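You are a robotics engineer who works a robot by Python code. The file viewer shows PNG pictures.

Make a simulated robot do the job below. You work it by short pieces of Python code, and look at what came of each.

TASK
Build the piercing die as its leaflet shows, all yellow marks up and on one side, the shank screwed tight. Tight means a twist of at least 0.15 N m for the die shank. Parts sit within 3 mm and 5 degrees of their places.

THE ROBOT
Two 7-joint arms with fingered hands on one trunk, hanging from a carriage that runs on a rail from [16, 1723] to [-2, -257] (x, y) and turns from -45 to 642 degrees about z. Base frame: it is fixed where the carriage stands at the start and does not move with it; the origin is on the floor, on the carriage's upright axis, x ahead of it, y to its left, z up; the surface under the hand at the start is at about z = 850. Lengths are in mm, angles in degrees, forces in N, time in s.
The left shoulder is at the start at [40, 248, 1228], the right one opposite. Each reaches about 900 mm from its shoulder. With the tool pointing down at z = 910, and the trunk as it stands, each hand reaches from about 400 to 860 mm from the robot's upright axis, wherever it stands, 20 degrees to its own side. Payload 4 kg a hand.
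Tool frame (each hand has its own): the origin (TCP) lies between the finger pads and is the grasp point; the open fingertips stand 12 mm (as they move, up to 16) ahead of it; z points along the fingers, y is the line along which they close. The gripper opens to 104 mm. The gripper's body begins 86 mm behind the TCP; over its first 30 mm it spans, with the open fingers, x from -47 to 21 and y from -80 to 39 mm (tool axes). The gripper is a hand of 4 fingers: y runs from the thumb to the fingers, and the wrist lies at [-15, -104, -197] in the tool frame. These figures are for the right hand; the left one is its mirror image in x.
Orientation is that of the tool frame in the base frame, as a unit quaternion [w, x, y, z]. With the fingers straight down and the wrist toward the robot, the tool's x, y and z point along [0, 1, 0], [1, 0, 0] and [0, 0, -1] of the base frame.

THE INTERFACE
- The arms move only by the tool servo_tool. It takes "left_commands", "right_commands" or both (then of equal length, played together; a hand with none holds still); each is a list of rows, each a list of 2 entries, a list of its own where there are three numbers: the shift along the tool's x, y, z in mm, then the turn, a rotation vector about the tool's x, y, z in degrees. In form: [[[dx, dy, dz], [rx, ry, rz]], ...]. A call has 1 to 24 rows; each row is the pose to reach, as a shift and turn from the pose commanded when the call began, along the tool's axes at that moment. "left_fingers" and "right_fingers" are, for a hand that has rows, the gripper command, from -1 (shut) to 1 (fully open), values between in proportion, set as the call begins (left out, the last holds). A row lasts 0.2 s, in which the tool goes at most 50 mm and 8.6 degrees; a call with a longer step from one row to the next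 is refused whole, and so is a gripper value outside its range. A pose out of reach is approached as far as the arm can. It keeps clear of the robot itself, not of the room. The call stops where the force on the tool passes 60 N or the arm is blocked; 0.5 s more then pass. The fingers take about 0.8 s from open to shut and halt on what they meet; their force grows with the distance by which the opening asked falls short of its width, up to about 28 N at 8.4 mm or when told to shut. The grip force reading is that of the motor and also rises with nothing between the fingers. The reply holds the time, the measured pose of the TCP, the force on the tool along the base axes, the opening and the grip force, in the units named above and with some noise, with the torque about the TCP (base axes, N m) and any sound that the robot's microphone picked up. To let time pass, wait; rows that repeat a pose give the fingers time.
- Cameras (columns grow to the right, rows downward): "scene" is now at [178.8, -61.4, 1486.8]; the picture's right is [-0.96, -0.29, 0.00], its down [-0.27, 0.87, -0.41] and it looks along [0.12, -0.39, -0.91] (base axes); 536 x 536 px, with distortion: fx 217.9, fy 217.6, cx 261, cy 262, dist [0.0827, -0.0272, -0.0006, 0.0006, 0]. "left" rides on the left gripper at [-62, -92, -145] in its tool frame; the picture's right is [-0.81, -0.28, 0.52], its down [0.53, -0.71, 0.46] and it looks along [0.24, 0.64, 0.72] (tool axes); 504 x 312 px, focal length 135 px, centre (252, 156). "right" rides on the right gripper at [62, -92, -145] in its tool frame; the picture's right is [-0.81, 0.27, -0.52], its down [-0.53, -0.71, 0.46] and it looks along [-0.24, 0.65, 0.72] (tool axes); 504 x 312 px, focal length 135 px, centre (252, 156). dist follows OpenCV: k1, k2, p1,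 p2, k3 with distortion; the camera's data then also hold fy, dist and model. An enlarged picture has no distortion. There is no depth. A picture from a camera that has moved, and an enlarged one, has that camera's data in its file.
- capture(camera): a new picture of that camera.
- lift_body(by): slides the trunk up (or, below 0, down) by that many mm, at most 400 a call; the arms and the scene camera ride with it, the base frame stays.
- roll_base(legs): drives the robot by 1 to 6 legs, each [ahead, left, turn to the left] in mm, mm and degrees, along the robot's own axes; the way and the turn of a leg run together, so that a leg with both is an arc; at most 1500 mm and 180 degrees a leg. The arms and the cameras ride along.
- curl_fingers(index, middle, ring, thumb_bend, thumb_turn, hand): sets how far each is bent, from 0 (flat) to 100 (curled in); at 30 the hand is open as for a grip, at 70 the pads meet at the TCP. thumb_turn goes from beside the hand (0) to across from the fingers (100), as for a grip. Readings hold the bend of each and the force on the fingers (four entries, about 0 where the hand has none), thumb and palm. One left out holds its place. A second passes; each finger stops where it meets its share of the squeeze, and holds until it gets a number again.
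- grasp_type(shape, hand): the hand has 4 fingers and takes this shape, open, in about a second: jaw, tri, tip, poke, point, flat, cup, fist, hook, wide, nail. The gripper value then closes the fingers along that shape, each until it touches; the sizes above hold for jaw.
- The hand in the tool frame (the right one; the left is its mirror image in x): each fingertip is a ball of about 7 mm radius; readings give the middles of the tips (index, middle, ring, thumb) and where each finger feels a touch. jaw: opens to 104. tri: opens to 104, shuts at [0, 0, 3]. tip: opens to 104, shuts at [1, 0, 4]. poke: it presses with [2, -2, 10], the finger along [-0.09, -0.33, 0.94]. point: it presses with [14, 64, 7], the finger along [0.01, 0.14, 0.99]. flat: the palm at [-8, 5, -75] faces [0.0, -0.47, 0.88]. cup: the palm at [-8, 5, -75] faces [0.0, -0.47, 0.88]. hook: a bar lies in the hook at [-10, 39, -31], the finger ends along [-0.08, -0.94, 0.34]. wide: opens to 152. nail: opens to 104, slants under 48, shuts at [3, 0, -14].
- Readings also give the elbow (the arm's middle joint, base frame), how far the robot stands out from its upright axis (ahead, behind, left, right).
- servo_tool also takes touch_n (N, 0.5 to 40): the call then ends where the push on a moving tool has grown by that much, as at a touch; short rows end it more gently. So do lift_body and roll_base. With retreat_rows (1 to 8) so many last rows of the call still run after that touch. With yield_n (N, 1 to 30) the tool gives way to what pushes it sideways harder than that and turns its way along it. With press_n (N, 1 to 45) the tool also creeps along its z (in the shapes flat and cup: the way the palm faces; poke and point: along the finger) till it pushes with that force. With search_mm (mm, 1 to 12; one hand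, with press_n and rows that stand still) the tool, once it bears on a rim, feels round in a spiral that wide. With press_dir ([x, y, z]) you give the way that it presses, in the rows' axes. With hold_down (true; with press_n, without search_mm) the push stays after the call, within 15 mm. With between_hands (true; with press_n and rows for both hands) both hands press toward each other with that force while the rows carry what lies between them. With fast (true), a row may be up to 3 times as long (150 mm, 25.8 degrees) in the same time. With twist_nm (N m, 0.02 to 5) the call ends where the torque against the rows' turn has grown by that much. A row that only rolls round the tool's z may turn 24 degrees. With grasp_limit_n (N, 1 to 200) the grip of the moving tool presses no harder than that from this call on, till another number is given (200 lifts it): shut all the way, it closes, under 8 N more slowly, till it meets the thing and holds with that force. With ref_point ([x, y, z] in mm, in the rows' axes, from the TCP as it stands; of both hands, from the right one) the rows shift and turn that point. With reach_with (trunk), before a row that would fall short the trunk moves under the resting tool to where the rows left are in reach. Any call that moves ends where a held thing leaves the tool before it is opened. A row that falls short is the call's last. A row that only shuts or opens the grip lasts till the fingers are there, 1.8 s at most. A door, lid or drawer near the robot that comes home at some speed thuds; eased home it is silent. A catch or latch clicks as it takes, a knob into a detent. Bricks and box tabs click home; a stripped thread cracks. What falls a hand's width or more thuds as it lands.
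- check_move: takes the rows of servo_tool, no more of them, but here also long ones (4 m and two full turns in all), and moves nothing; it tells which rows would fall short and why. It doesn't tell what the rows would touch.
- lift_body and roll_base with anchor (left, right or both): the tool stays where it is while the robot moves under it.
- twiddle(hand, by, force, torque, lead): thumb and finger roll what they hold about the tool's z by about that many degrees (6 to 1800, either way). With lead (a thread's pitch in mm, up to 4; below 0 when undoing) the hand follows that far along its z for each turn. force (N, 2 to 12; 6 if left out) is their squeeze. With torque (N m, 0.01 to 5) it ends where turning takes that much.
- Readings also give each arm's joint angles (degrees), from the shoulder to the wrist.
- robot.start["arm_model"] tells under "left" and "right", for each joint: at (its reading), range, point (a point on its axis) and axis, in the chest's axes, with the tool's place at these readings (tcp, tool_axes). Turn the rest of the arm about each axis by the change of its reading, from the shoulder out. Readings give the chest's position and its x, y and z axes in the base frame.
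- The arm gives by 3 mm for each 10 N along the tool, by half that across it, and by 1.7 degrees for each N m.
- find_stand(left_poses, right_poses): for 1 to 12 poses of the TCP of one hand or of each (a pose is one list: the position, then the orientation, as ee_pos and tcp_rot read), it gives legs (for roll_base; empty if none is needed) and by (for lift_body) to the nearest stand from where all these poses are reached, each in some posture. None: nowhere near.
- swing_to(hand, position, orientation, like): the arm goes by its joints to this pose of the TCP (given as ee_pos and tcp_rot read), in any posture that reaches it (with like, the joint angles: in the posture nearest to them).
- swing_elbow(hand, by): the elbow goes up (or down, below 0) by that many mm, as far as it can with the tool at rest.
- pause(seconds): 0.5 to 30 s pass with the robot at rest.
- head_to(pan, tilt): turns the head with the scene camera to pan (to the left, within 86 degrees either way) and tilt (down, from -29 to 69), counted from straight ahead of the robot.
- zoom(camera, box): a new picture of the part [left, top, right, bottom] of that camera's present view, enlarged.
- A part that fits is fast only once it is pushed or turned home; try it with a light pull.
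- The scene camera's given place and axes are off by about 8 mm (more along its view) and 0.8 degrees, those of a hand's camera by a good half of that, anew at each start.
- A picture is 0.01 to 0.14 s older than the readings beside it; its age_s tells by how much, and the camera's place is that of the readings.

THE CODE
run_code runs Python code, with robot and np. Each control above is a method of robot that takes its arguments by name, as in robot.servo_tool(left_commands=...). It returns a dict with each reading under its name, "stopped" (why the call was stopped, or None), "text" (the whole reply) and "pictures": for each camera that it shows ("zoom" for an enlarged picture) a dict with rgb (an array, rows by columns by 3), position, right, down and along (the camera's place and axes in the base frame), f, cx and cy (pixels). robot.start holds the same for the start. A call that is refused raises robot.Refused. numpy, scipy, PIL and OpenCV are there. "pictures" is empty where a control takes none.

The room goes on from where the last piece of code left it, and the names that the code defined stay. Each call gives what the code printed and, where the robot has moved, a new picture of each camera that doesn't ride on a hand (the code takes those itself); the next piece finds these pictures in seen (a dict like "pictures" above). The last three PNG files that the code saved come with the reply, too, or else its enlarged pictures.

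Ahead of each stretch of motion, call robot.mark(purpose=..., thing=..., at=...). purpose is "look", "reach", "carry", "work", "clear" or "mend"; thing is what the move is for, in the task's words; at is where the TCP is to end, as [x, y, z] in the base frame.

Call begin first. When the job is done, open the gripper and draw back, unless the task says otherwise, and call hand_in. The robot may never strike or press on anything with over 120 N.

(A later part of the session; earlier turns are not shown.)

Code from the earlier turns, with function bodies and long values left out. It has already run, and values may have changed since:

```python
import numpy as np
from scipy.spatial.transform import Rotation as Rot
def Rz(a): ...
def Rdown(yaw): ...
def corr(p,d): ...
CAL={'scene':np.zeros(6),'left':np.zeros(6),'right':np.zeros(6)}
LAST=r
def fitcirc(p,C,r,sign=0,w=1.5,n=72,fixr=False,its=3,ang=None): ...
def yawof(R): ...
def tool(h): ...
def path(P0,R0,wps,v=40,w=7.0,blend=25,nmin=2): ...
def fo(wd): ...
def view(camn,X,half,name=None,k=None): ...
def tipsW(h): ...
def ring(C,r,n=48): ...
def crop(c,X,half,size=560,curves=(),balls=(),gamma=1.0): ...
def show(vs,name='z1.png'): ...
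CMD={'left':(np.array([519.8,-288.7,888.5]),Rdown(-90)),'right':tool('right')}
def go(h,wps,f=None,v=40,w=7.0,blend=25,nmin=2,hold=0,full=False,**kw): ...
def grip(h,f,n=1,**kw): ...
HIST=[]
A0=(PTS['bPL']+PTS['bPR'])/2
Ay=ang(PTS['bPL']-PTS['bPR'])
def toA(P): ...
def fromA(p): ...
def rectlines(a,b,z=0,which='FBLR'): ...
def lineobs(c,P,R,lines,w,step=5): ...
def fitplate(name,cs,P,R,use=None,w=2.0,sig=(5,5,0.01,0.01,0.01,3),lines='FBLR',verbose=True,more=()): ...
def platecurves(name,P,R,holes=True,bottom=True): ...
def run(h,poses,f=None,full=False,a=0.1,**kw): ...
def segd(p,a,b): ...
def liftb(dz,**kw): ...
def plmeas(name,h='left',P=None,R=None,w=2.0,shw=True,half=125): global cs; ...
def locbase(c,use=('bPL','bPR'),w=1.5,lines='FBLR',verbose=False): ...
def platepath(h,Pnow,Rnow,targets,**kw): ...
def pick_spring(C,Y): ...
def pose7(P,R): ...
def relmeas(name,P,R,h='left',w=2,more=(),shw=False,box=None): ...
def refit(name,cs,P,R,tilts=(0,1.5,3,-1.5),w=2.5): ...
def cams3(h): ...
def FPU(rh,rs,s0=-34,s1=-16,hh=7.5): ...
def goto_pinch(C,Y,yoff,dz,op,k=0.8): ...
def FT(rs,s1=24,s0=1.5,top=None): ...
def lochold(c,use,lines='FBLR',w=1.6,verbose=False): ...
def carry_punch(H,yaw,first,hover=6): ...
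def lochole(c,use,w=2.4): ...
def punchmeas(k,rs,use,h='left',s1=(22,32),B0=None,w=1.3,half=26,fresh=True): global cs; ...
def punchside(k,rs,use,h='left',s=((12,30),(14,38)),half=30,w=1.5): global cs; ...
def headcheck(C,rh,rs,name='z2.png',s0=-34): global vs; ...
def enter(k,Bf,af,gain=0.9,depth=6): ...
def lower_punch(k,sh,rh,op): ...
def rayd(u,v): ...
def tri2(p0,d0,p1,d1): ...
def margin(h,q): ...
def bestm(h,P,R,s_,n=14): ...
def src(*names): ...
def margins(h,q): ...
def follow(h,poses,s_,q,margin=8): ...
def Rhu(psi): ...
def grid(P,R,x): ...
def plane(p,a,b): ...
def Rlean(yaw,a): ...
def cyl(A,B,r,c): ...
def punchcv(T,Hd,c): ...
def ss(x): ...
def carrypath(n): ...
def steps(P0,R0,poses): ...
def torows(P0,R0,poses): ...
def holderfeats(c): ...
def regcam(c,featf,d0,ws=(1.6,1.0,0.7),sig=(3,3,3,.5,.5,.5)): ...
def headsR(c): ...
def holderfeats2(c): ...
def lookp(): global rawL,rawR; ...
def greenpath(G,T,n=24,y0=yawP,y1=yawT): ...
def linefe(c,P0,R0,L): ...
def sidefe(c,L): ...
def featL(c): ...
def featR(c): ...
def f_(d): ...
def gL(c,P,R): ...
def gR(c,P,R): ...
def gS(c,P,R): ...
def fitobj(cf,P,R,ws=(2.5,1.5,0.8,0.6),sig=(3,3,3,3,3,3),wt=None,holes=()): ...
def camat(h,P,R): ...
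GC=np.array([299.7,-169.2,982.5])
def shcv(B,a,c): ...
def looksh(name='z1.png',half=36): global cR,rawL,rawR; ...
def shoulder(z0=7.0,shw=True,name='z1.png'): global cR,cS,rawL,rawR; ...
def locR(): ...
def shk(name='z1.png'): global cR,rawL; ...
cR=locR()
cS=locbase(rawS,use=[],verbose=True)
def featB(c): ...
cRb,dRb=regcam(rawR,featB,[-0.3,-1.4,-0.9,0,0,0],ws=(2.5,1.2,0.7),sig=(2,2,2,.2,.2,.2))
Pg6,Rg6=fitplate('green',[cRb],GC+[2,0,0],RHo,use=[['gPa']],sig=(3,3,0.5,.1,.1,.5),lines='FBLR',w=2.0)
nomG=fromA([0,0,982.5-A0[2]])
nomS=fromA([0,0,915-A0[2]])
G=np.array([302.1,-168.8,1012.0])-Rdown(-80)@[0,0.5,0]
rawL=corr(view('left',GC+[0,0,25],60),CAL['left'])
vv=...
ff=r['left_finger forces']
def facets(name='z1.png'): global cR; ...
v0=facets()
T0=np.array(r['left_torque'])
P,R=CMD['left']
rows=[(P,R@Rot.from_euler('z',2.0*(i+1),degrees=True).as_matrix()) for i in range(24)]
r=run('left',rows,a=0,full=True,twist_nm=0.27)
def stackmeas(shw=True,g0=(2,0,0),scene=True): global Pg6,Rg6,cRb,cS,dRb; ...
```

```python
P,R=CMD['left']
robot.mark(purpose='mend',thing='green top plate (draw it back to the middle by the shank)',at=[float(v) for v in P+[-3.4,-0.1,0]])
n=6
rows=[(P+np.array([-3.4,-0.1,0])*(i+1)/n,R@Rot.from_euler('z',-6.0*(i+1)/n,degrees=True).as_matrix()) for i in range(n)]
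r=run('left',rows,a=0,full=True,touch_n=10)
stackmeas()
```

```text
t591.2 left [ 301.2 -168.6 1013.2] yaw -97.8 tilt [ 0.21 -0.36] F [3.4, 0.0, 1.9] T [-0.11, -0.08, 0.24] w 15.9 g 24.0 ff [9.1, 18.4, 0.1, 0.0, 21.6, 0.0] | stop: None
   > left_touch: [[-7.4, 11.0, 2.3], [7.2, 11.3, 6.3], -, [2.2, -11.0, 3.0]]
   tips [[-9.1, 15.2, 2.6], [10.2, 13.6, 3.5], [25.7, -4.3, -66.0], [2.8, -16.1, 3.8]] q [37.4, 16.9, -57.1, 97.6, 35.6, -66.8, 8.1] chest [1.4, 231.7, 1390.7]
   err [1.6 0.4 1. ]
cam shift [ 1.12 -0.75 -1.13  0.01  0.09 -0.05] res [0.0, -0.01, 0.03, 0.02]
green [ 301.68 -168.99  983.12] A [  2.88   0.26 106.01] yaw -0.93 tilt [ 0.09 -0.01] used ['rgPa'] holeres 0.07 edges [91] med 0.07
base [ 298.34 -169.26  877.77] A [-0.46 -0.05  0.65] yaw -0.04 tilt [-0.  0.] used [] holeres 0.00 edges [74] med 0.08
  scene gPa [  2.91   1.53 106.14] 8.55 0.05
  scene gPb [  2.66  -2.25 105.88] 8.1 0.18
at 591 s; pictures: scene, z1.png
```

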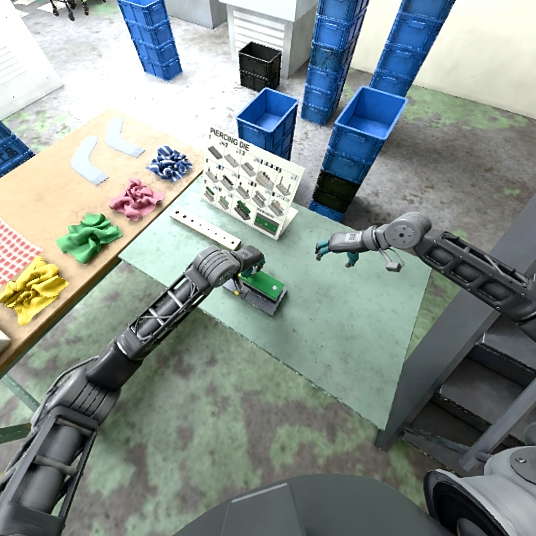

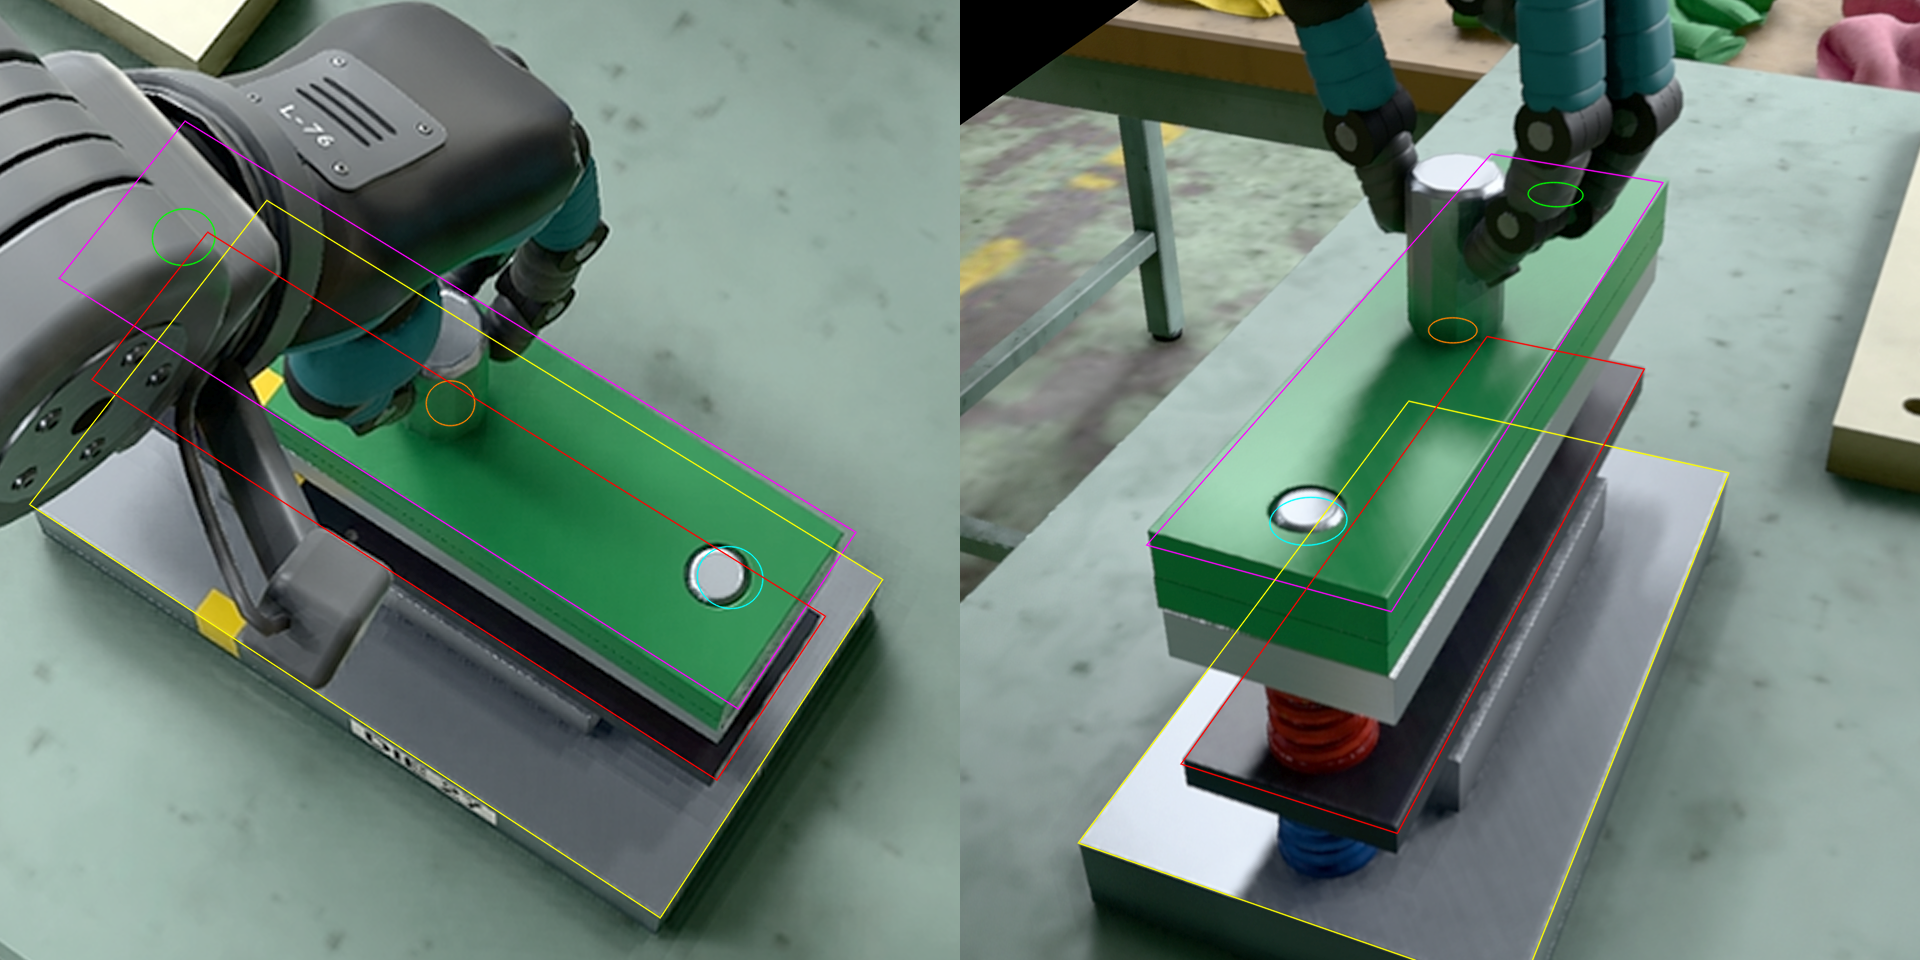

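```python
P,R=CMD['left']
robot.mark(purpose='mend',thing='green top plate (draw it back to the middle by the shank)',at=[float(v) for v in P+[-3.5,0,0]])
n=6
rows=[(P+np.array([-3.5,0,0])*(i+1)/n,R@Rot.from_euler('z',-6.0*(i+1)/n,degrees=True).as_matrix()) for i in range(n)]
r=run('left',rows,a=0,full=True,touch_n=10)
stackmeas()
```

```text
t592.8 left [ 298.9 -167.7 1010.8] yaw -91.7 tilt [ 0.23 -0.23] F [5.6, -1.1, 0.1] T [-0.06, -0.05, 0.03] w 15.9 g 24.2 ff [9.5, 16.3, 0.1, 0.0, 21.1, 0.0] | stop: None
   > left_touch: [[-6.0, 11.3, 2.2], [7.6, 10.8, 5.3], -, [3.8, -11.6, 2.9]]
   tips [[-7.5, 14.6, 2.6], [10.0, 14.6, 3.8], [25.7, -4.3, -66.0], [5.1, -15.8, 1.4]] q [35.9, 16.0, -57.0, 99.0, 29.7, -68.7, 15.3] chest [3.3, 231.4, 1390.3]
   err [ 2.8  1.3 -1.4]
cam shift [ 1.19 -0.9  -1.11  0.03  0.09 -0.05] res [0.0, 0.02, -0.0, -0.02]
green [ 300.78 -168.7   983.19] A [  1.98   0.55 106.08] yaw -0.82 tilt [0.01 0.  ] used ['rgPa'] holeres 0.06 edges [97] med 0.04
base [ 298.73 -169.55  877.05] A [-0.07 -0.33 -0.06] yaw -0.02 tilt [ 0. -0.] used [] holeres 0.00 edges [71] med 0.10
  scene gPa [  1.88   1.65 106.08] 8.48 0.09
  scene gPb [  2.03  -1.33 106.07] 8.09 0.26
at 593 s; pictures: scene, z1.png
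```

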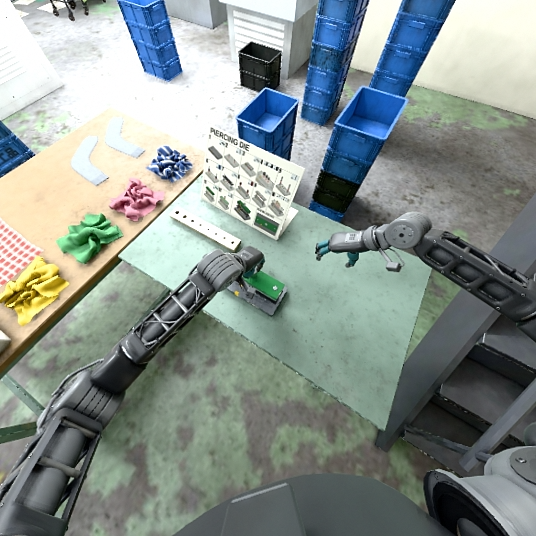

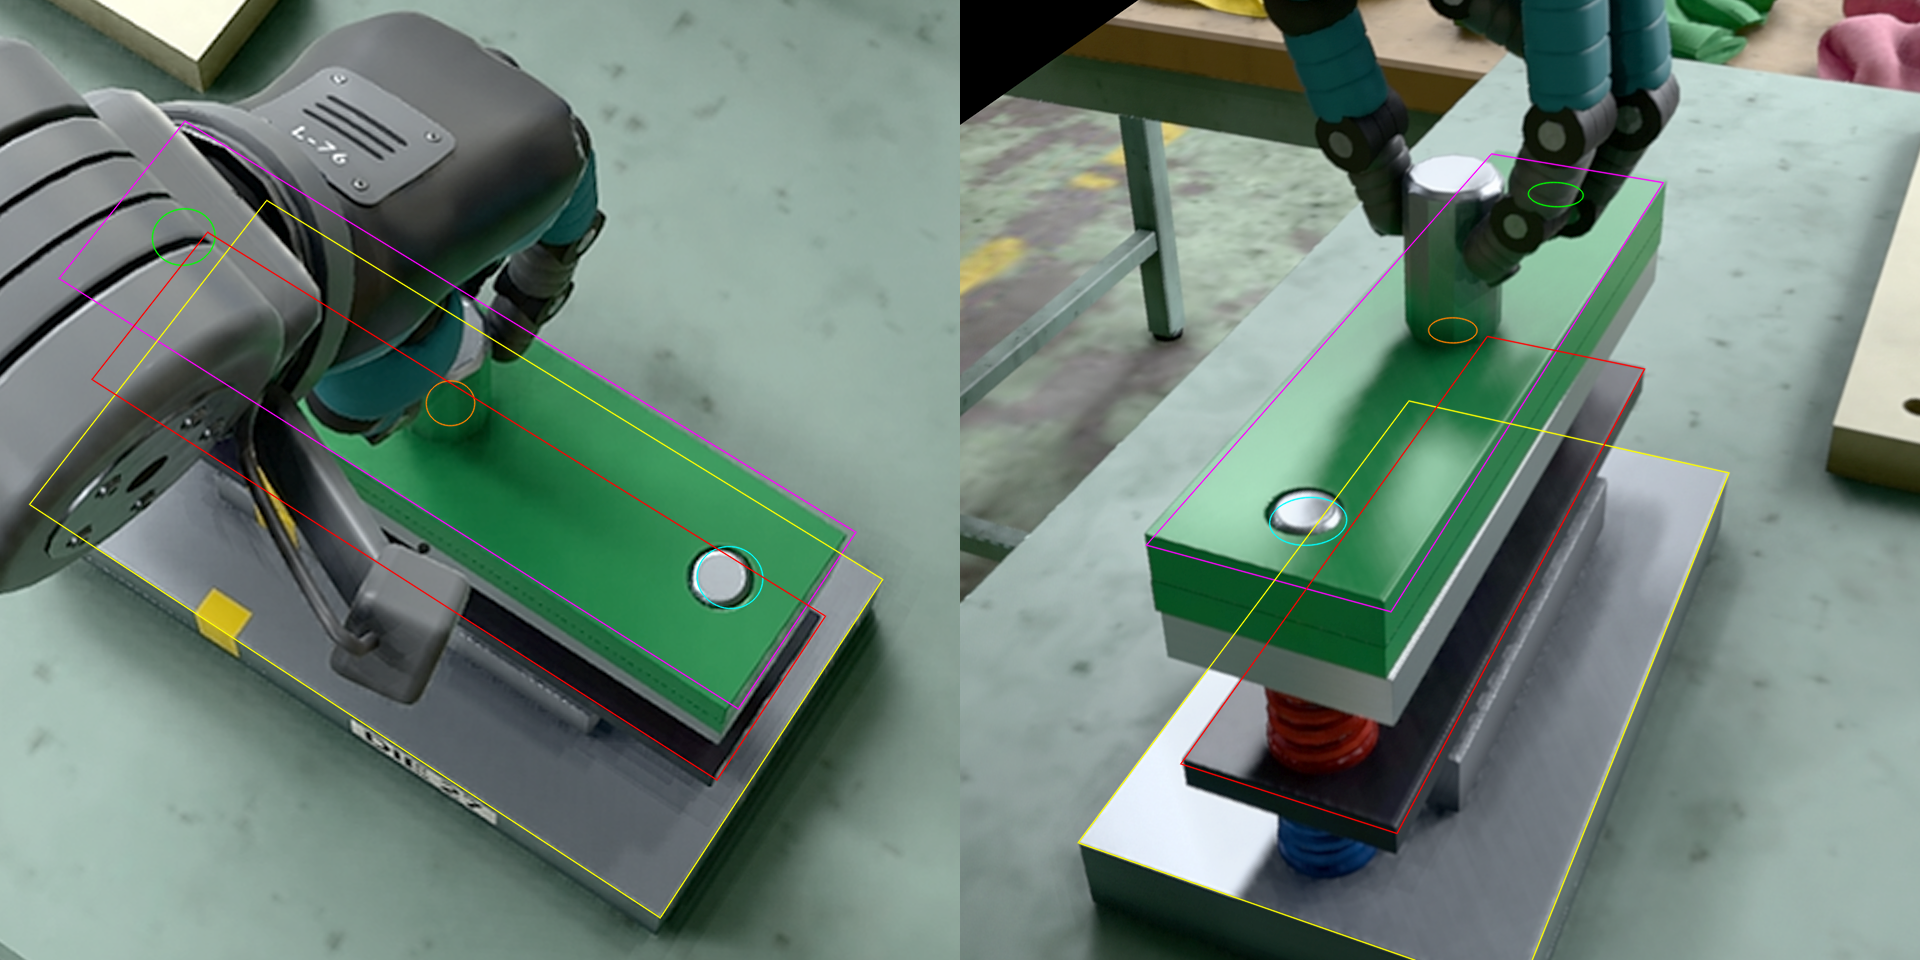

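```python
P,R=CMD['left']
robot.mark(purpose='mend',thing='green top plate (draw it back to the middle by the shank)',at=[float(v) for v in P+[-3.6,-0.3,0]])
n=6
rows=[(P+np.array([-3.6,-0.3,0])*(i+1)/n,R@Rot.from_euler('z',2.5*(i+1)/n,degrees=True).as_matrix()) for i in range(n)]
r=run('left',rows,a=0,full=True,touch_n=8)
stackmeas()
```

```text
t594.4 left [ 296.6 -168.4 1012.4] yaw -93.9 tilt [ 0.57 -0.13] F [9.7, -1.2, 0.7] T [-0.01, -0.05, 0.01] w 15.8 g 23.5 ff [10.9, 14.1, 0.0, 0.0, 22.0, 0.1] | stop: None
   > left_touch: [[-6.2, 11.1, 3.2], [7.2, 11.0, 4.7], -, [3.1, -10.1, 2.2]]
   tips [[-7.5, 14.6, 2.6], [10.8, 13.8, 3.8], [25.7, -4.3, -66.0], [2.8, -16.1, 2.1]] q [36.3, 16.0, -57.3, 98.7, 31.1, -68.3, 13.1] chest [3.7, 231.6, 1390.3]
   err [4.1 0.9 0.2]
cam shift [ 0.77  0.48 -0.95  0.06  0.04 -0.04] res [-0.01, 0.0, -0.01, -0.0]
green [ 298.6  -168.62  983.22] A [ -0.21   0.6  106.11] yaw -0.56 tilt [ 0.05 -0.03] used ['rgPa'] holeres 0.07 edges [91] med 0.04
base [ 298.75 -169.47  877.21] A [-0.05 -0.25  0.1 ] yaw -0.02 tilt [ 0. -0.] used [] holeres 0.00 edges [74] med 0.09
  scene gPa [ -0.22   1.47 106.18] 8.51 0.06
  scene gPb [  0.02  -0.54 106.04] 8.16 0.19
at 594 s; pictures: scene, z1.png
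```

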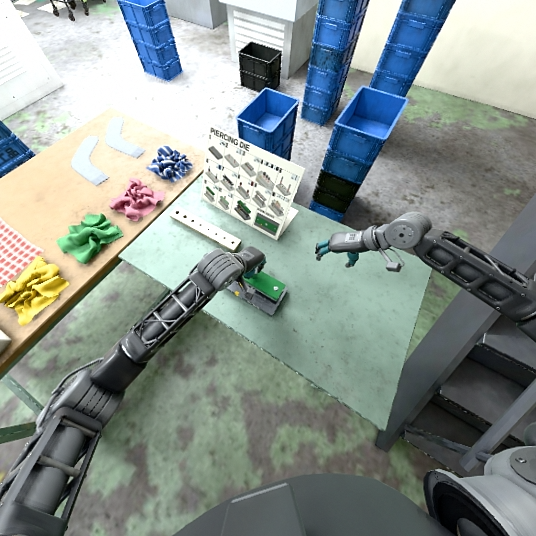

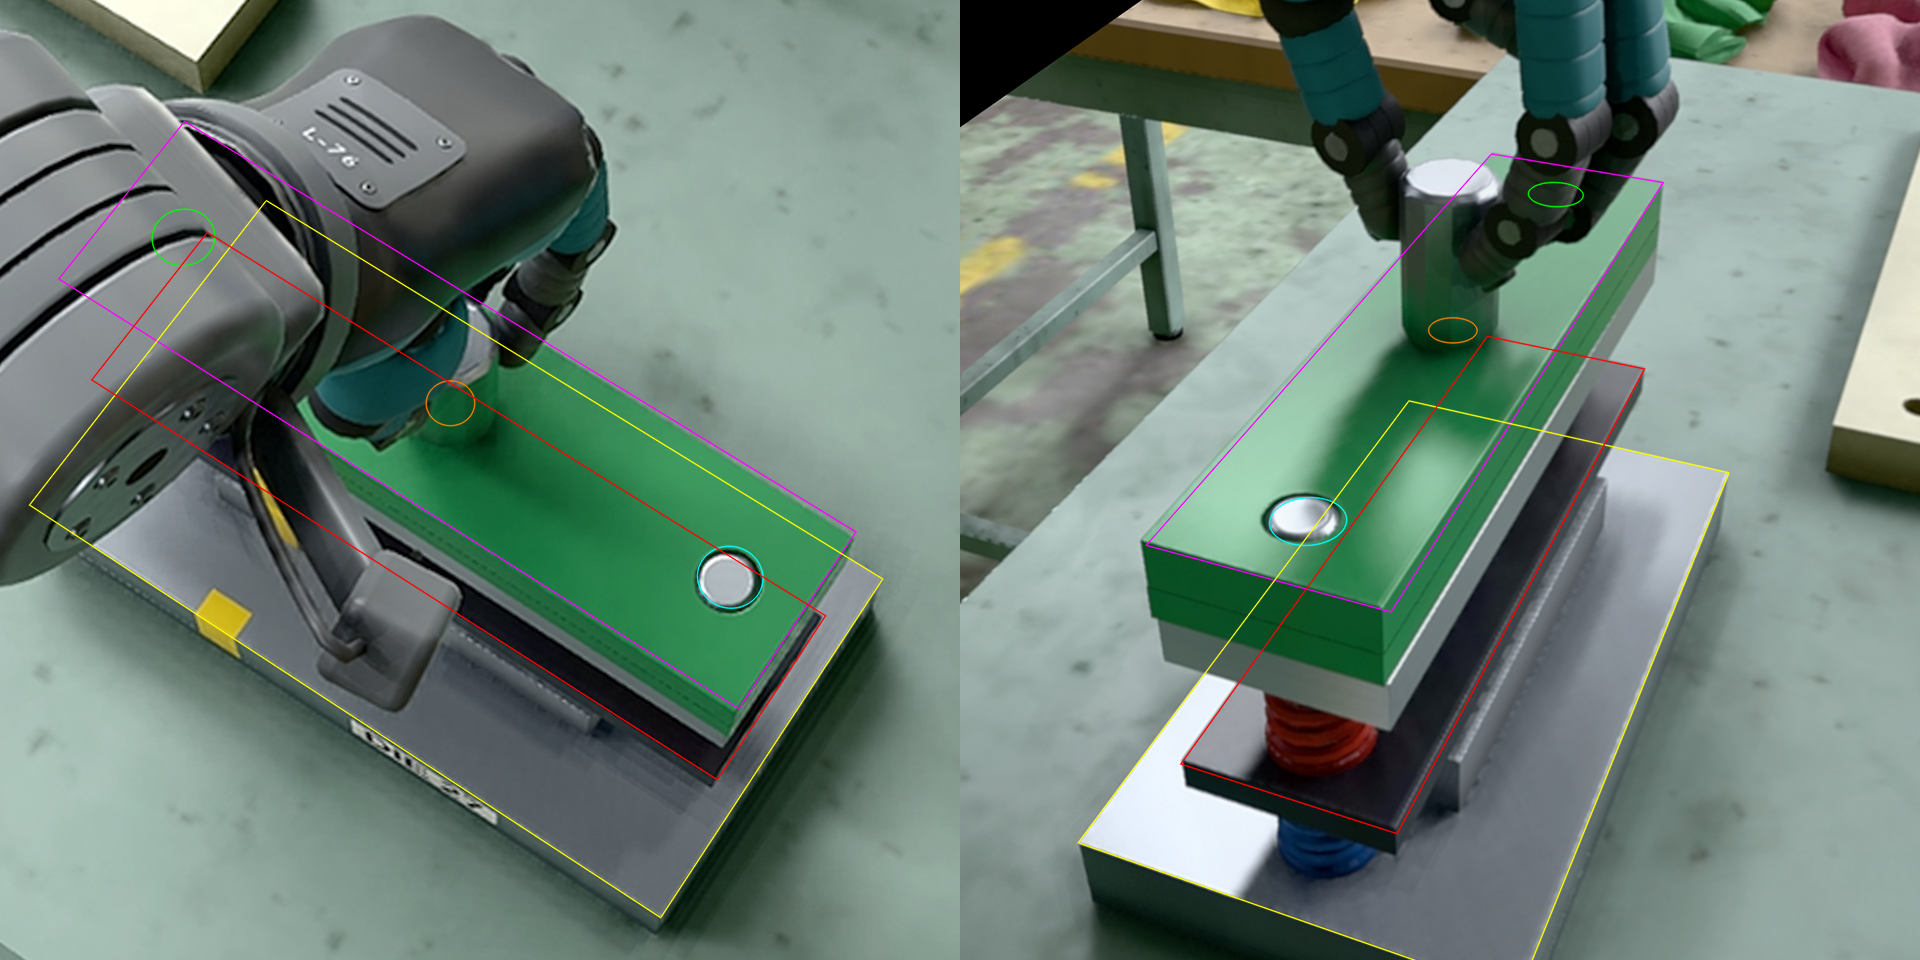

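```python
vA=crop(cRb,Pg6+[0,0,10],18,size=640,gamma=0.7)
P,R=CMD['left'];PkL=np.array([430,-40,1130.])
robot.mark(purpose='clear',thing='die shank',at=[float(v) for v in PkL])
P1=P+[4.5,0.5,0]
poses=[(P+[3.2,0.4,0],R),(P1,R)]+path(P1,R,[(P1+[0,0,40],R),(P1+[45,45,90],Rdown(-95)),(PkL,Rdown(-100))],v=30,w=6,blend=14)
tx=robot.check_move(left_commands=torows(P,R,poses))['text'];print(len(poses),tx);assert tx.startswith('every')
r=run('left',poses,f=fo(80),a=0,full=True)
stackmeas()
vB=crop(cRb,Pg6+[0,0,10],18,size=640,gamma=0.7)
show([vA,vB],'z2.png')
```

```text
12 every row is in reach
left fingertips at the last pose, as now bent (base frame): [[420.0, -54.0, 1127.0], [438.0, -56.0, 1126.0], [456.0, -41.0, 1196.0], [436.0, -25.0, 1128.0]]
t597.2 left [ 431.1  -37.3 1129.1] yaw -100.6 tilt [-0.34  0.03] F [-0.2, 0.4, -0.2] T [0.01, 0.0, 0.0] w 78.5 g 0.1 ff [0.0, 0.0, 0.0, 0.1, 0.0, 0.0] | stop: None
   tips [[-8.3, 47.3, 3.9], [9.3, 47.3, 3.8], [25.3, -7.1, -55.8], [-0.7, -47.5, 3.5]] q [36.2, 41.4, -36.9, 116.0, 61.9, -76.8, -4.5] chest [1.2, 231.9, 1391.2]
   err [ 1.1  2.7 -0.9]
cam shift [ 0.55 -0.39 -0.84  0.06  0.13 -0.04] res [0.02, -0.02, 0.01, -0.01]
green [ 299.16 -168.35  982.88] A [  0.35   0.87 105.77] yaw -0.61 tilt [-0.01  0.04] used ['rgPa'] holeres 0.05 edges [100] med 0.04
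base [ 298.68 -169.61  877.02] A [-0.12 -0.39 -0.09] yaw -0.06 tilt [0. 0.] used [] holeres 0.00 edges [71] med 0.05
  scene gPa [ -0.12   1.27 105.74] 8.53 0.05
  scene gPb [  0.15  -0.14 105.79] 8.52 0.05
at 597 s; pictures: scene, z1.png, z2.png
```

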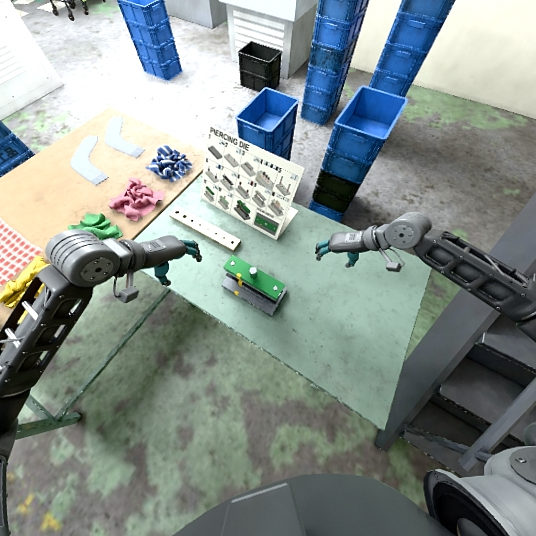

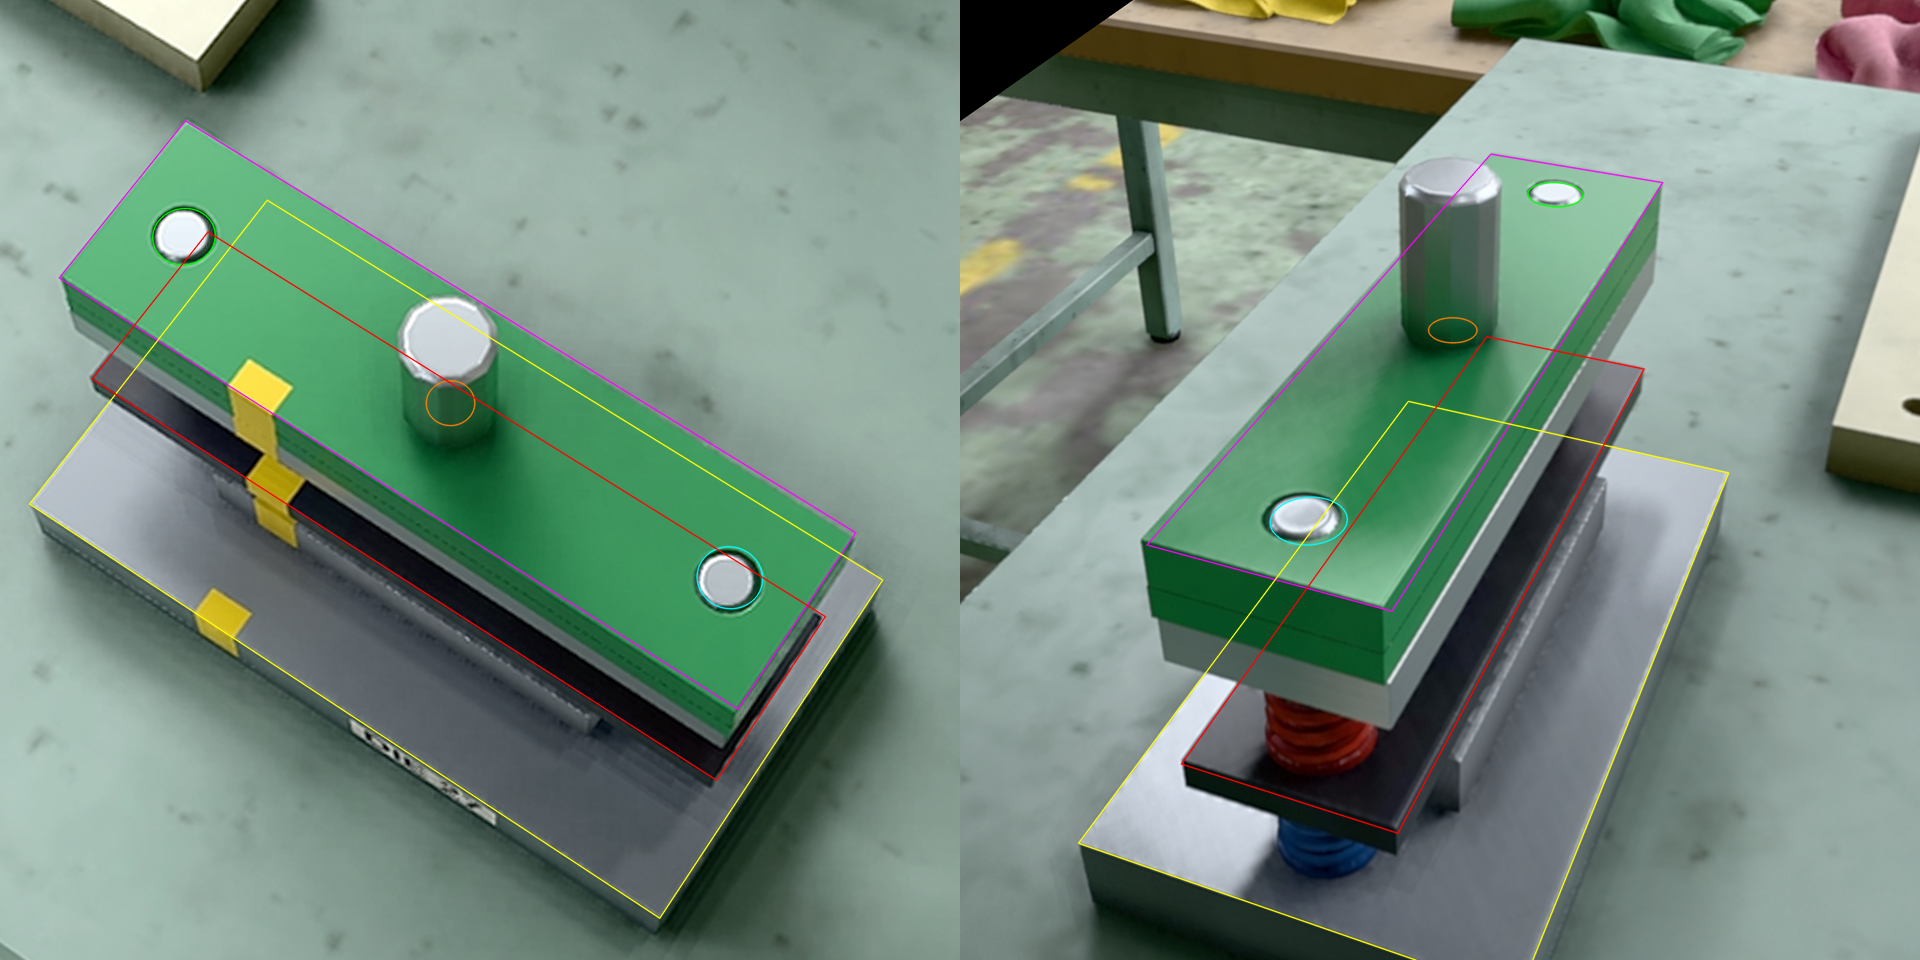

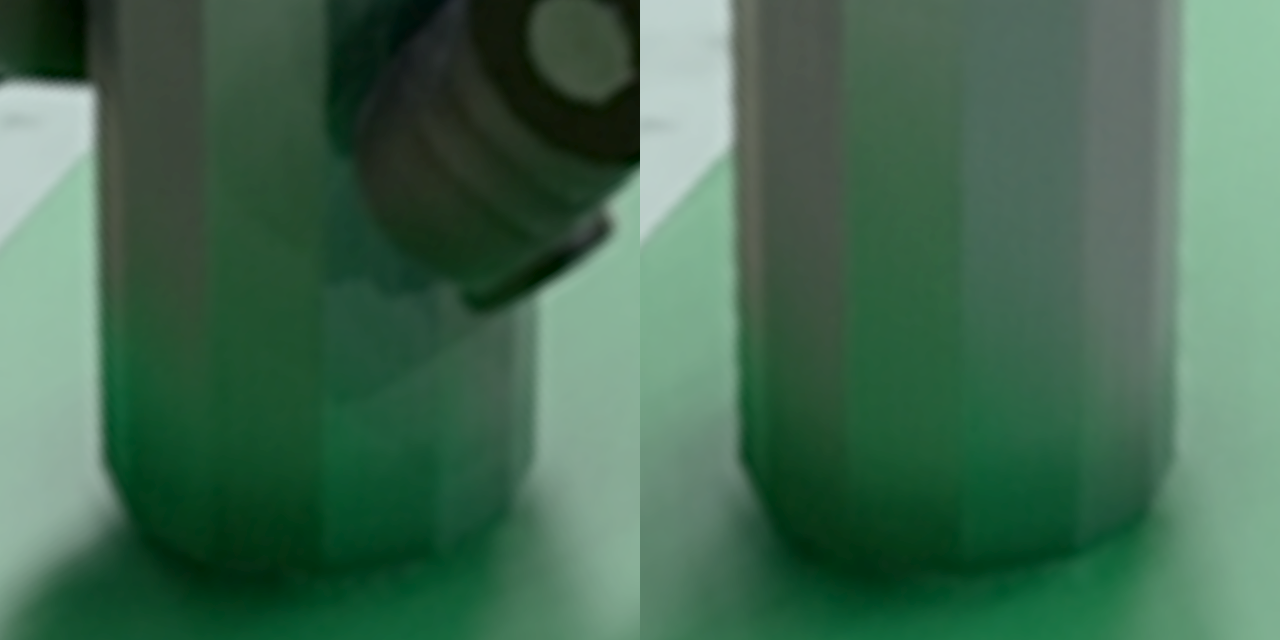

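```python
cL=corr(view('left',GC-[0,0,45],170),CAL['left'])
cSf=corr(view('scene',np.array([380,-250,880.]),380),CAL['scene'])
show([crop(cL,GC-[0,0,40],125,size=960,gamma=0.7),crop(cSf,np.array([420,-260,880.]),400,size=960,gamma=0.9)])
print(LAST['left_gripper_width'],LAST['right_gripper_width'],LAST['left_ee_pos'],LAST['right_ee_pos'])
print([ (r_['time'],r_['heard']) for r_ in HIST if r_.get('heard')])
```

```text
78.5 72.3 [431.1, -37.3, 1129.1] [97.0, -325.6, 1031.2]
[(363.1, 'thud, thud')]
at 597 s; pictures: z1.png
```

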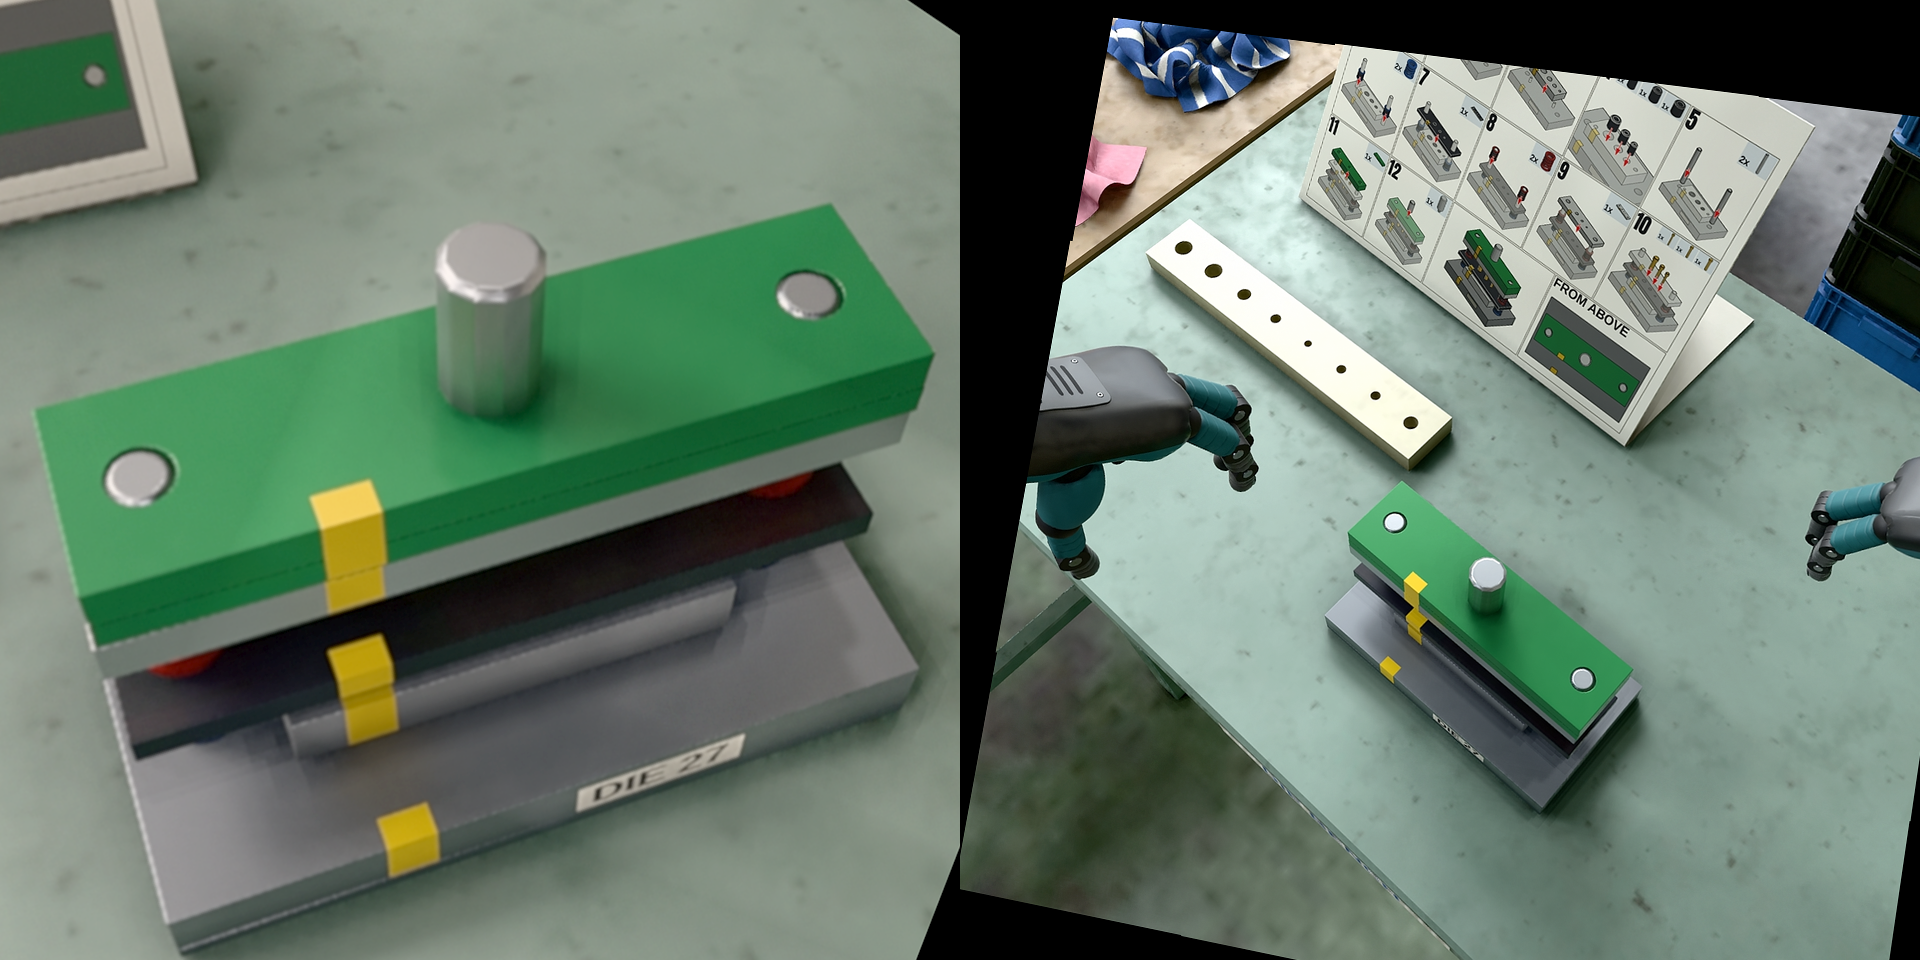

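Request:
hand_in()

```text
Handed in.
```

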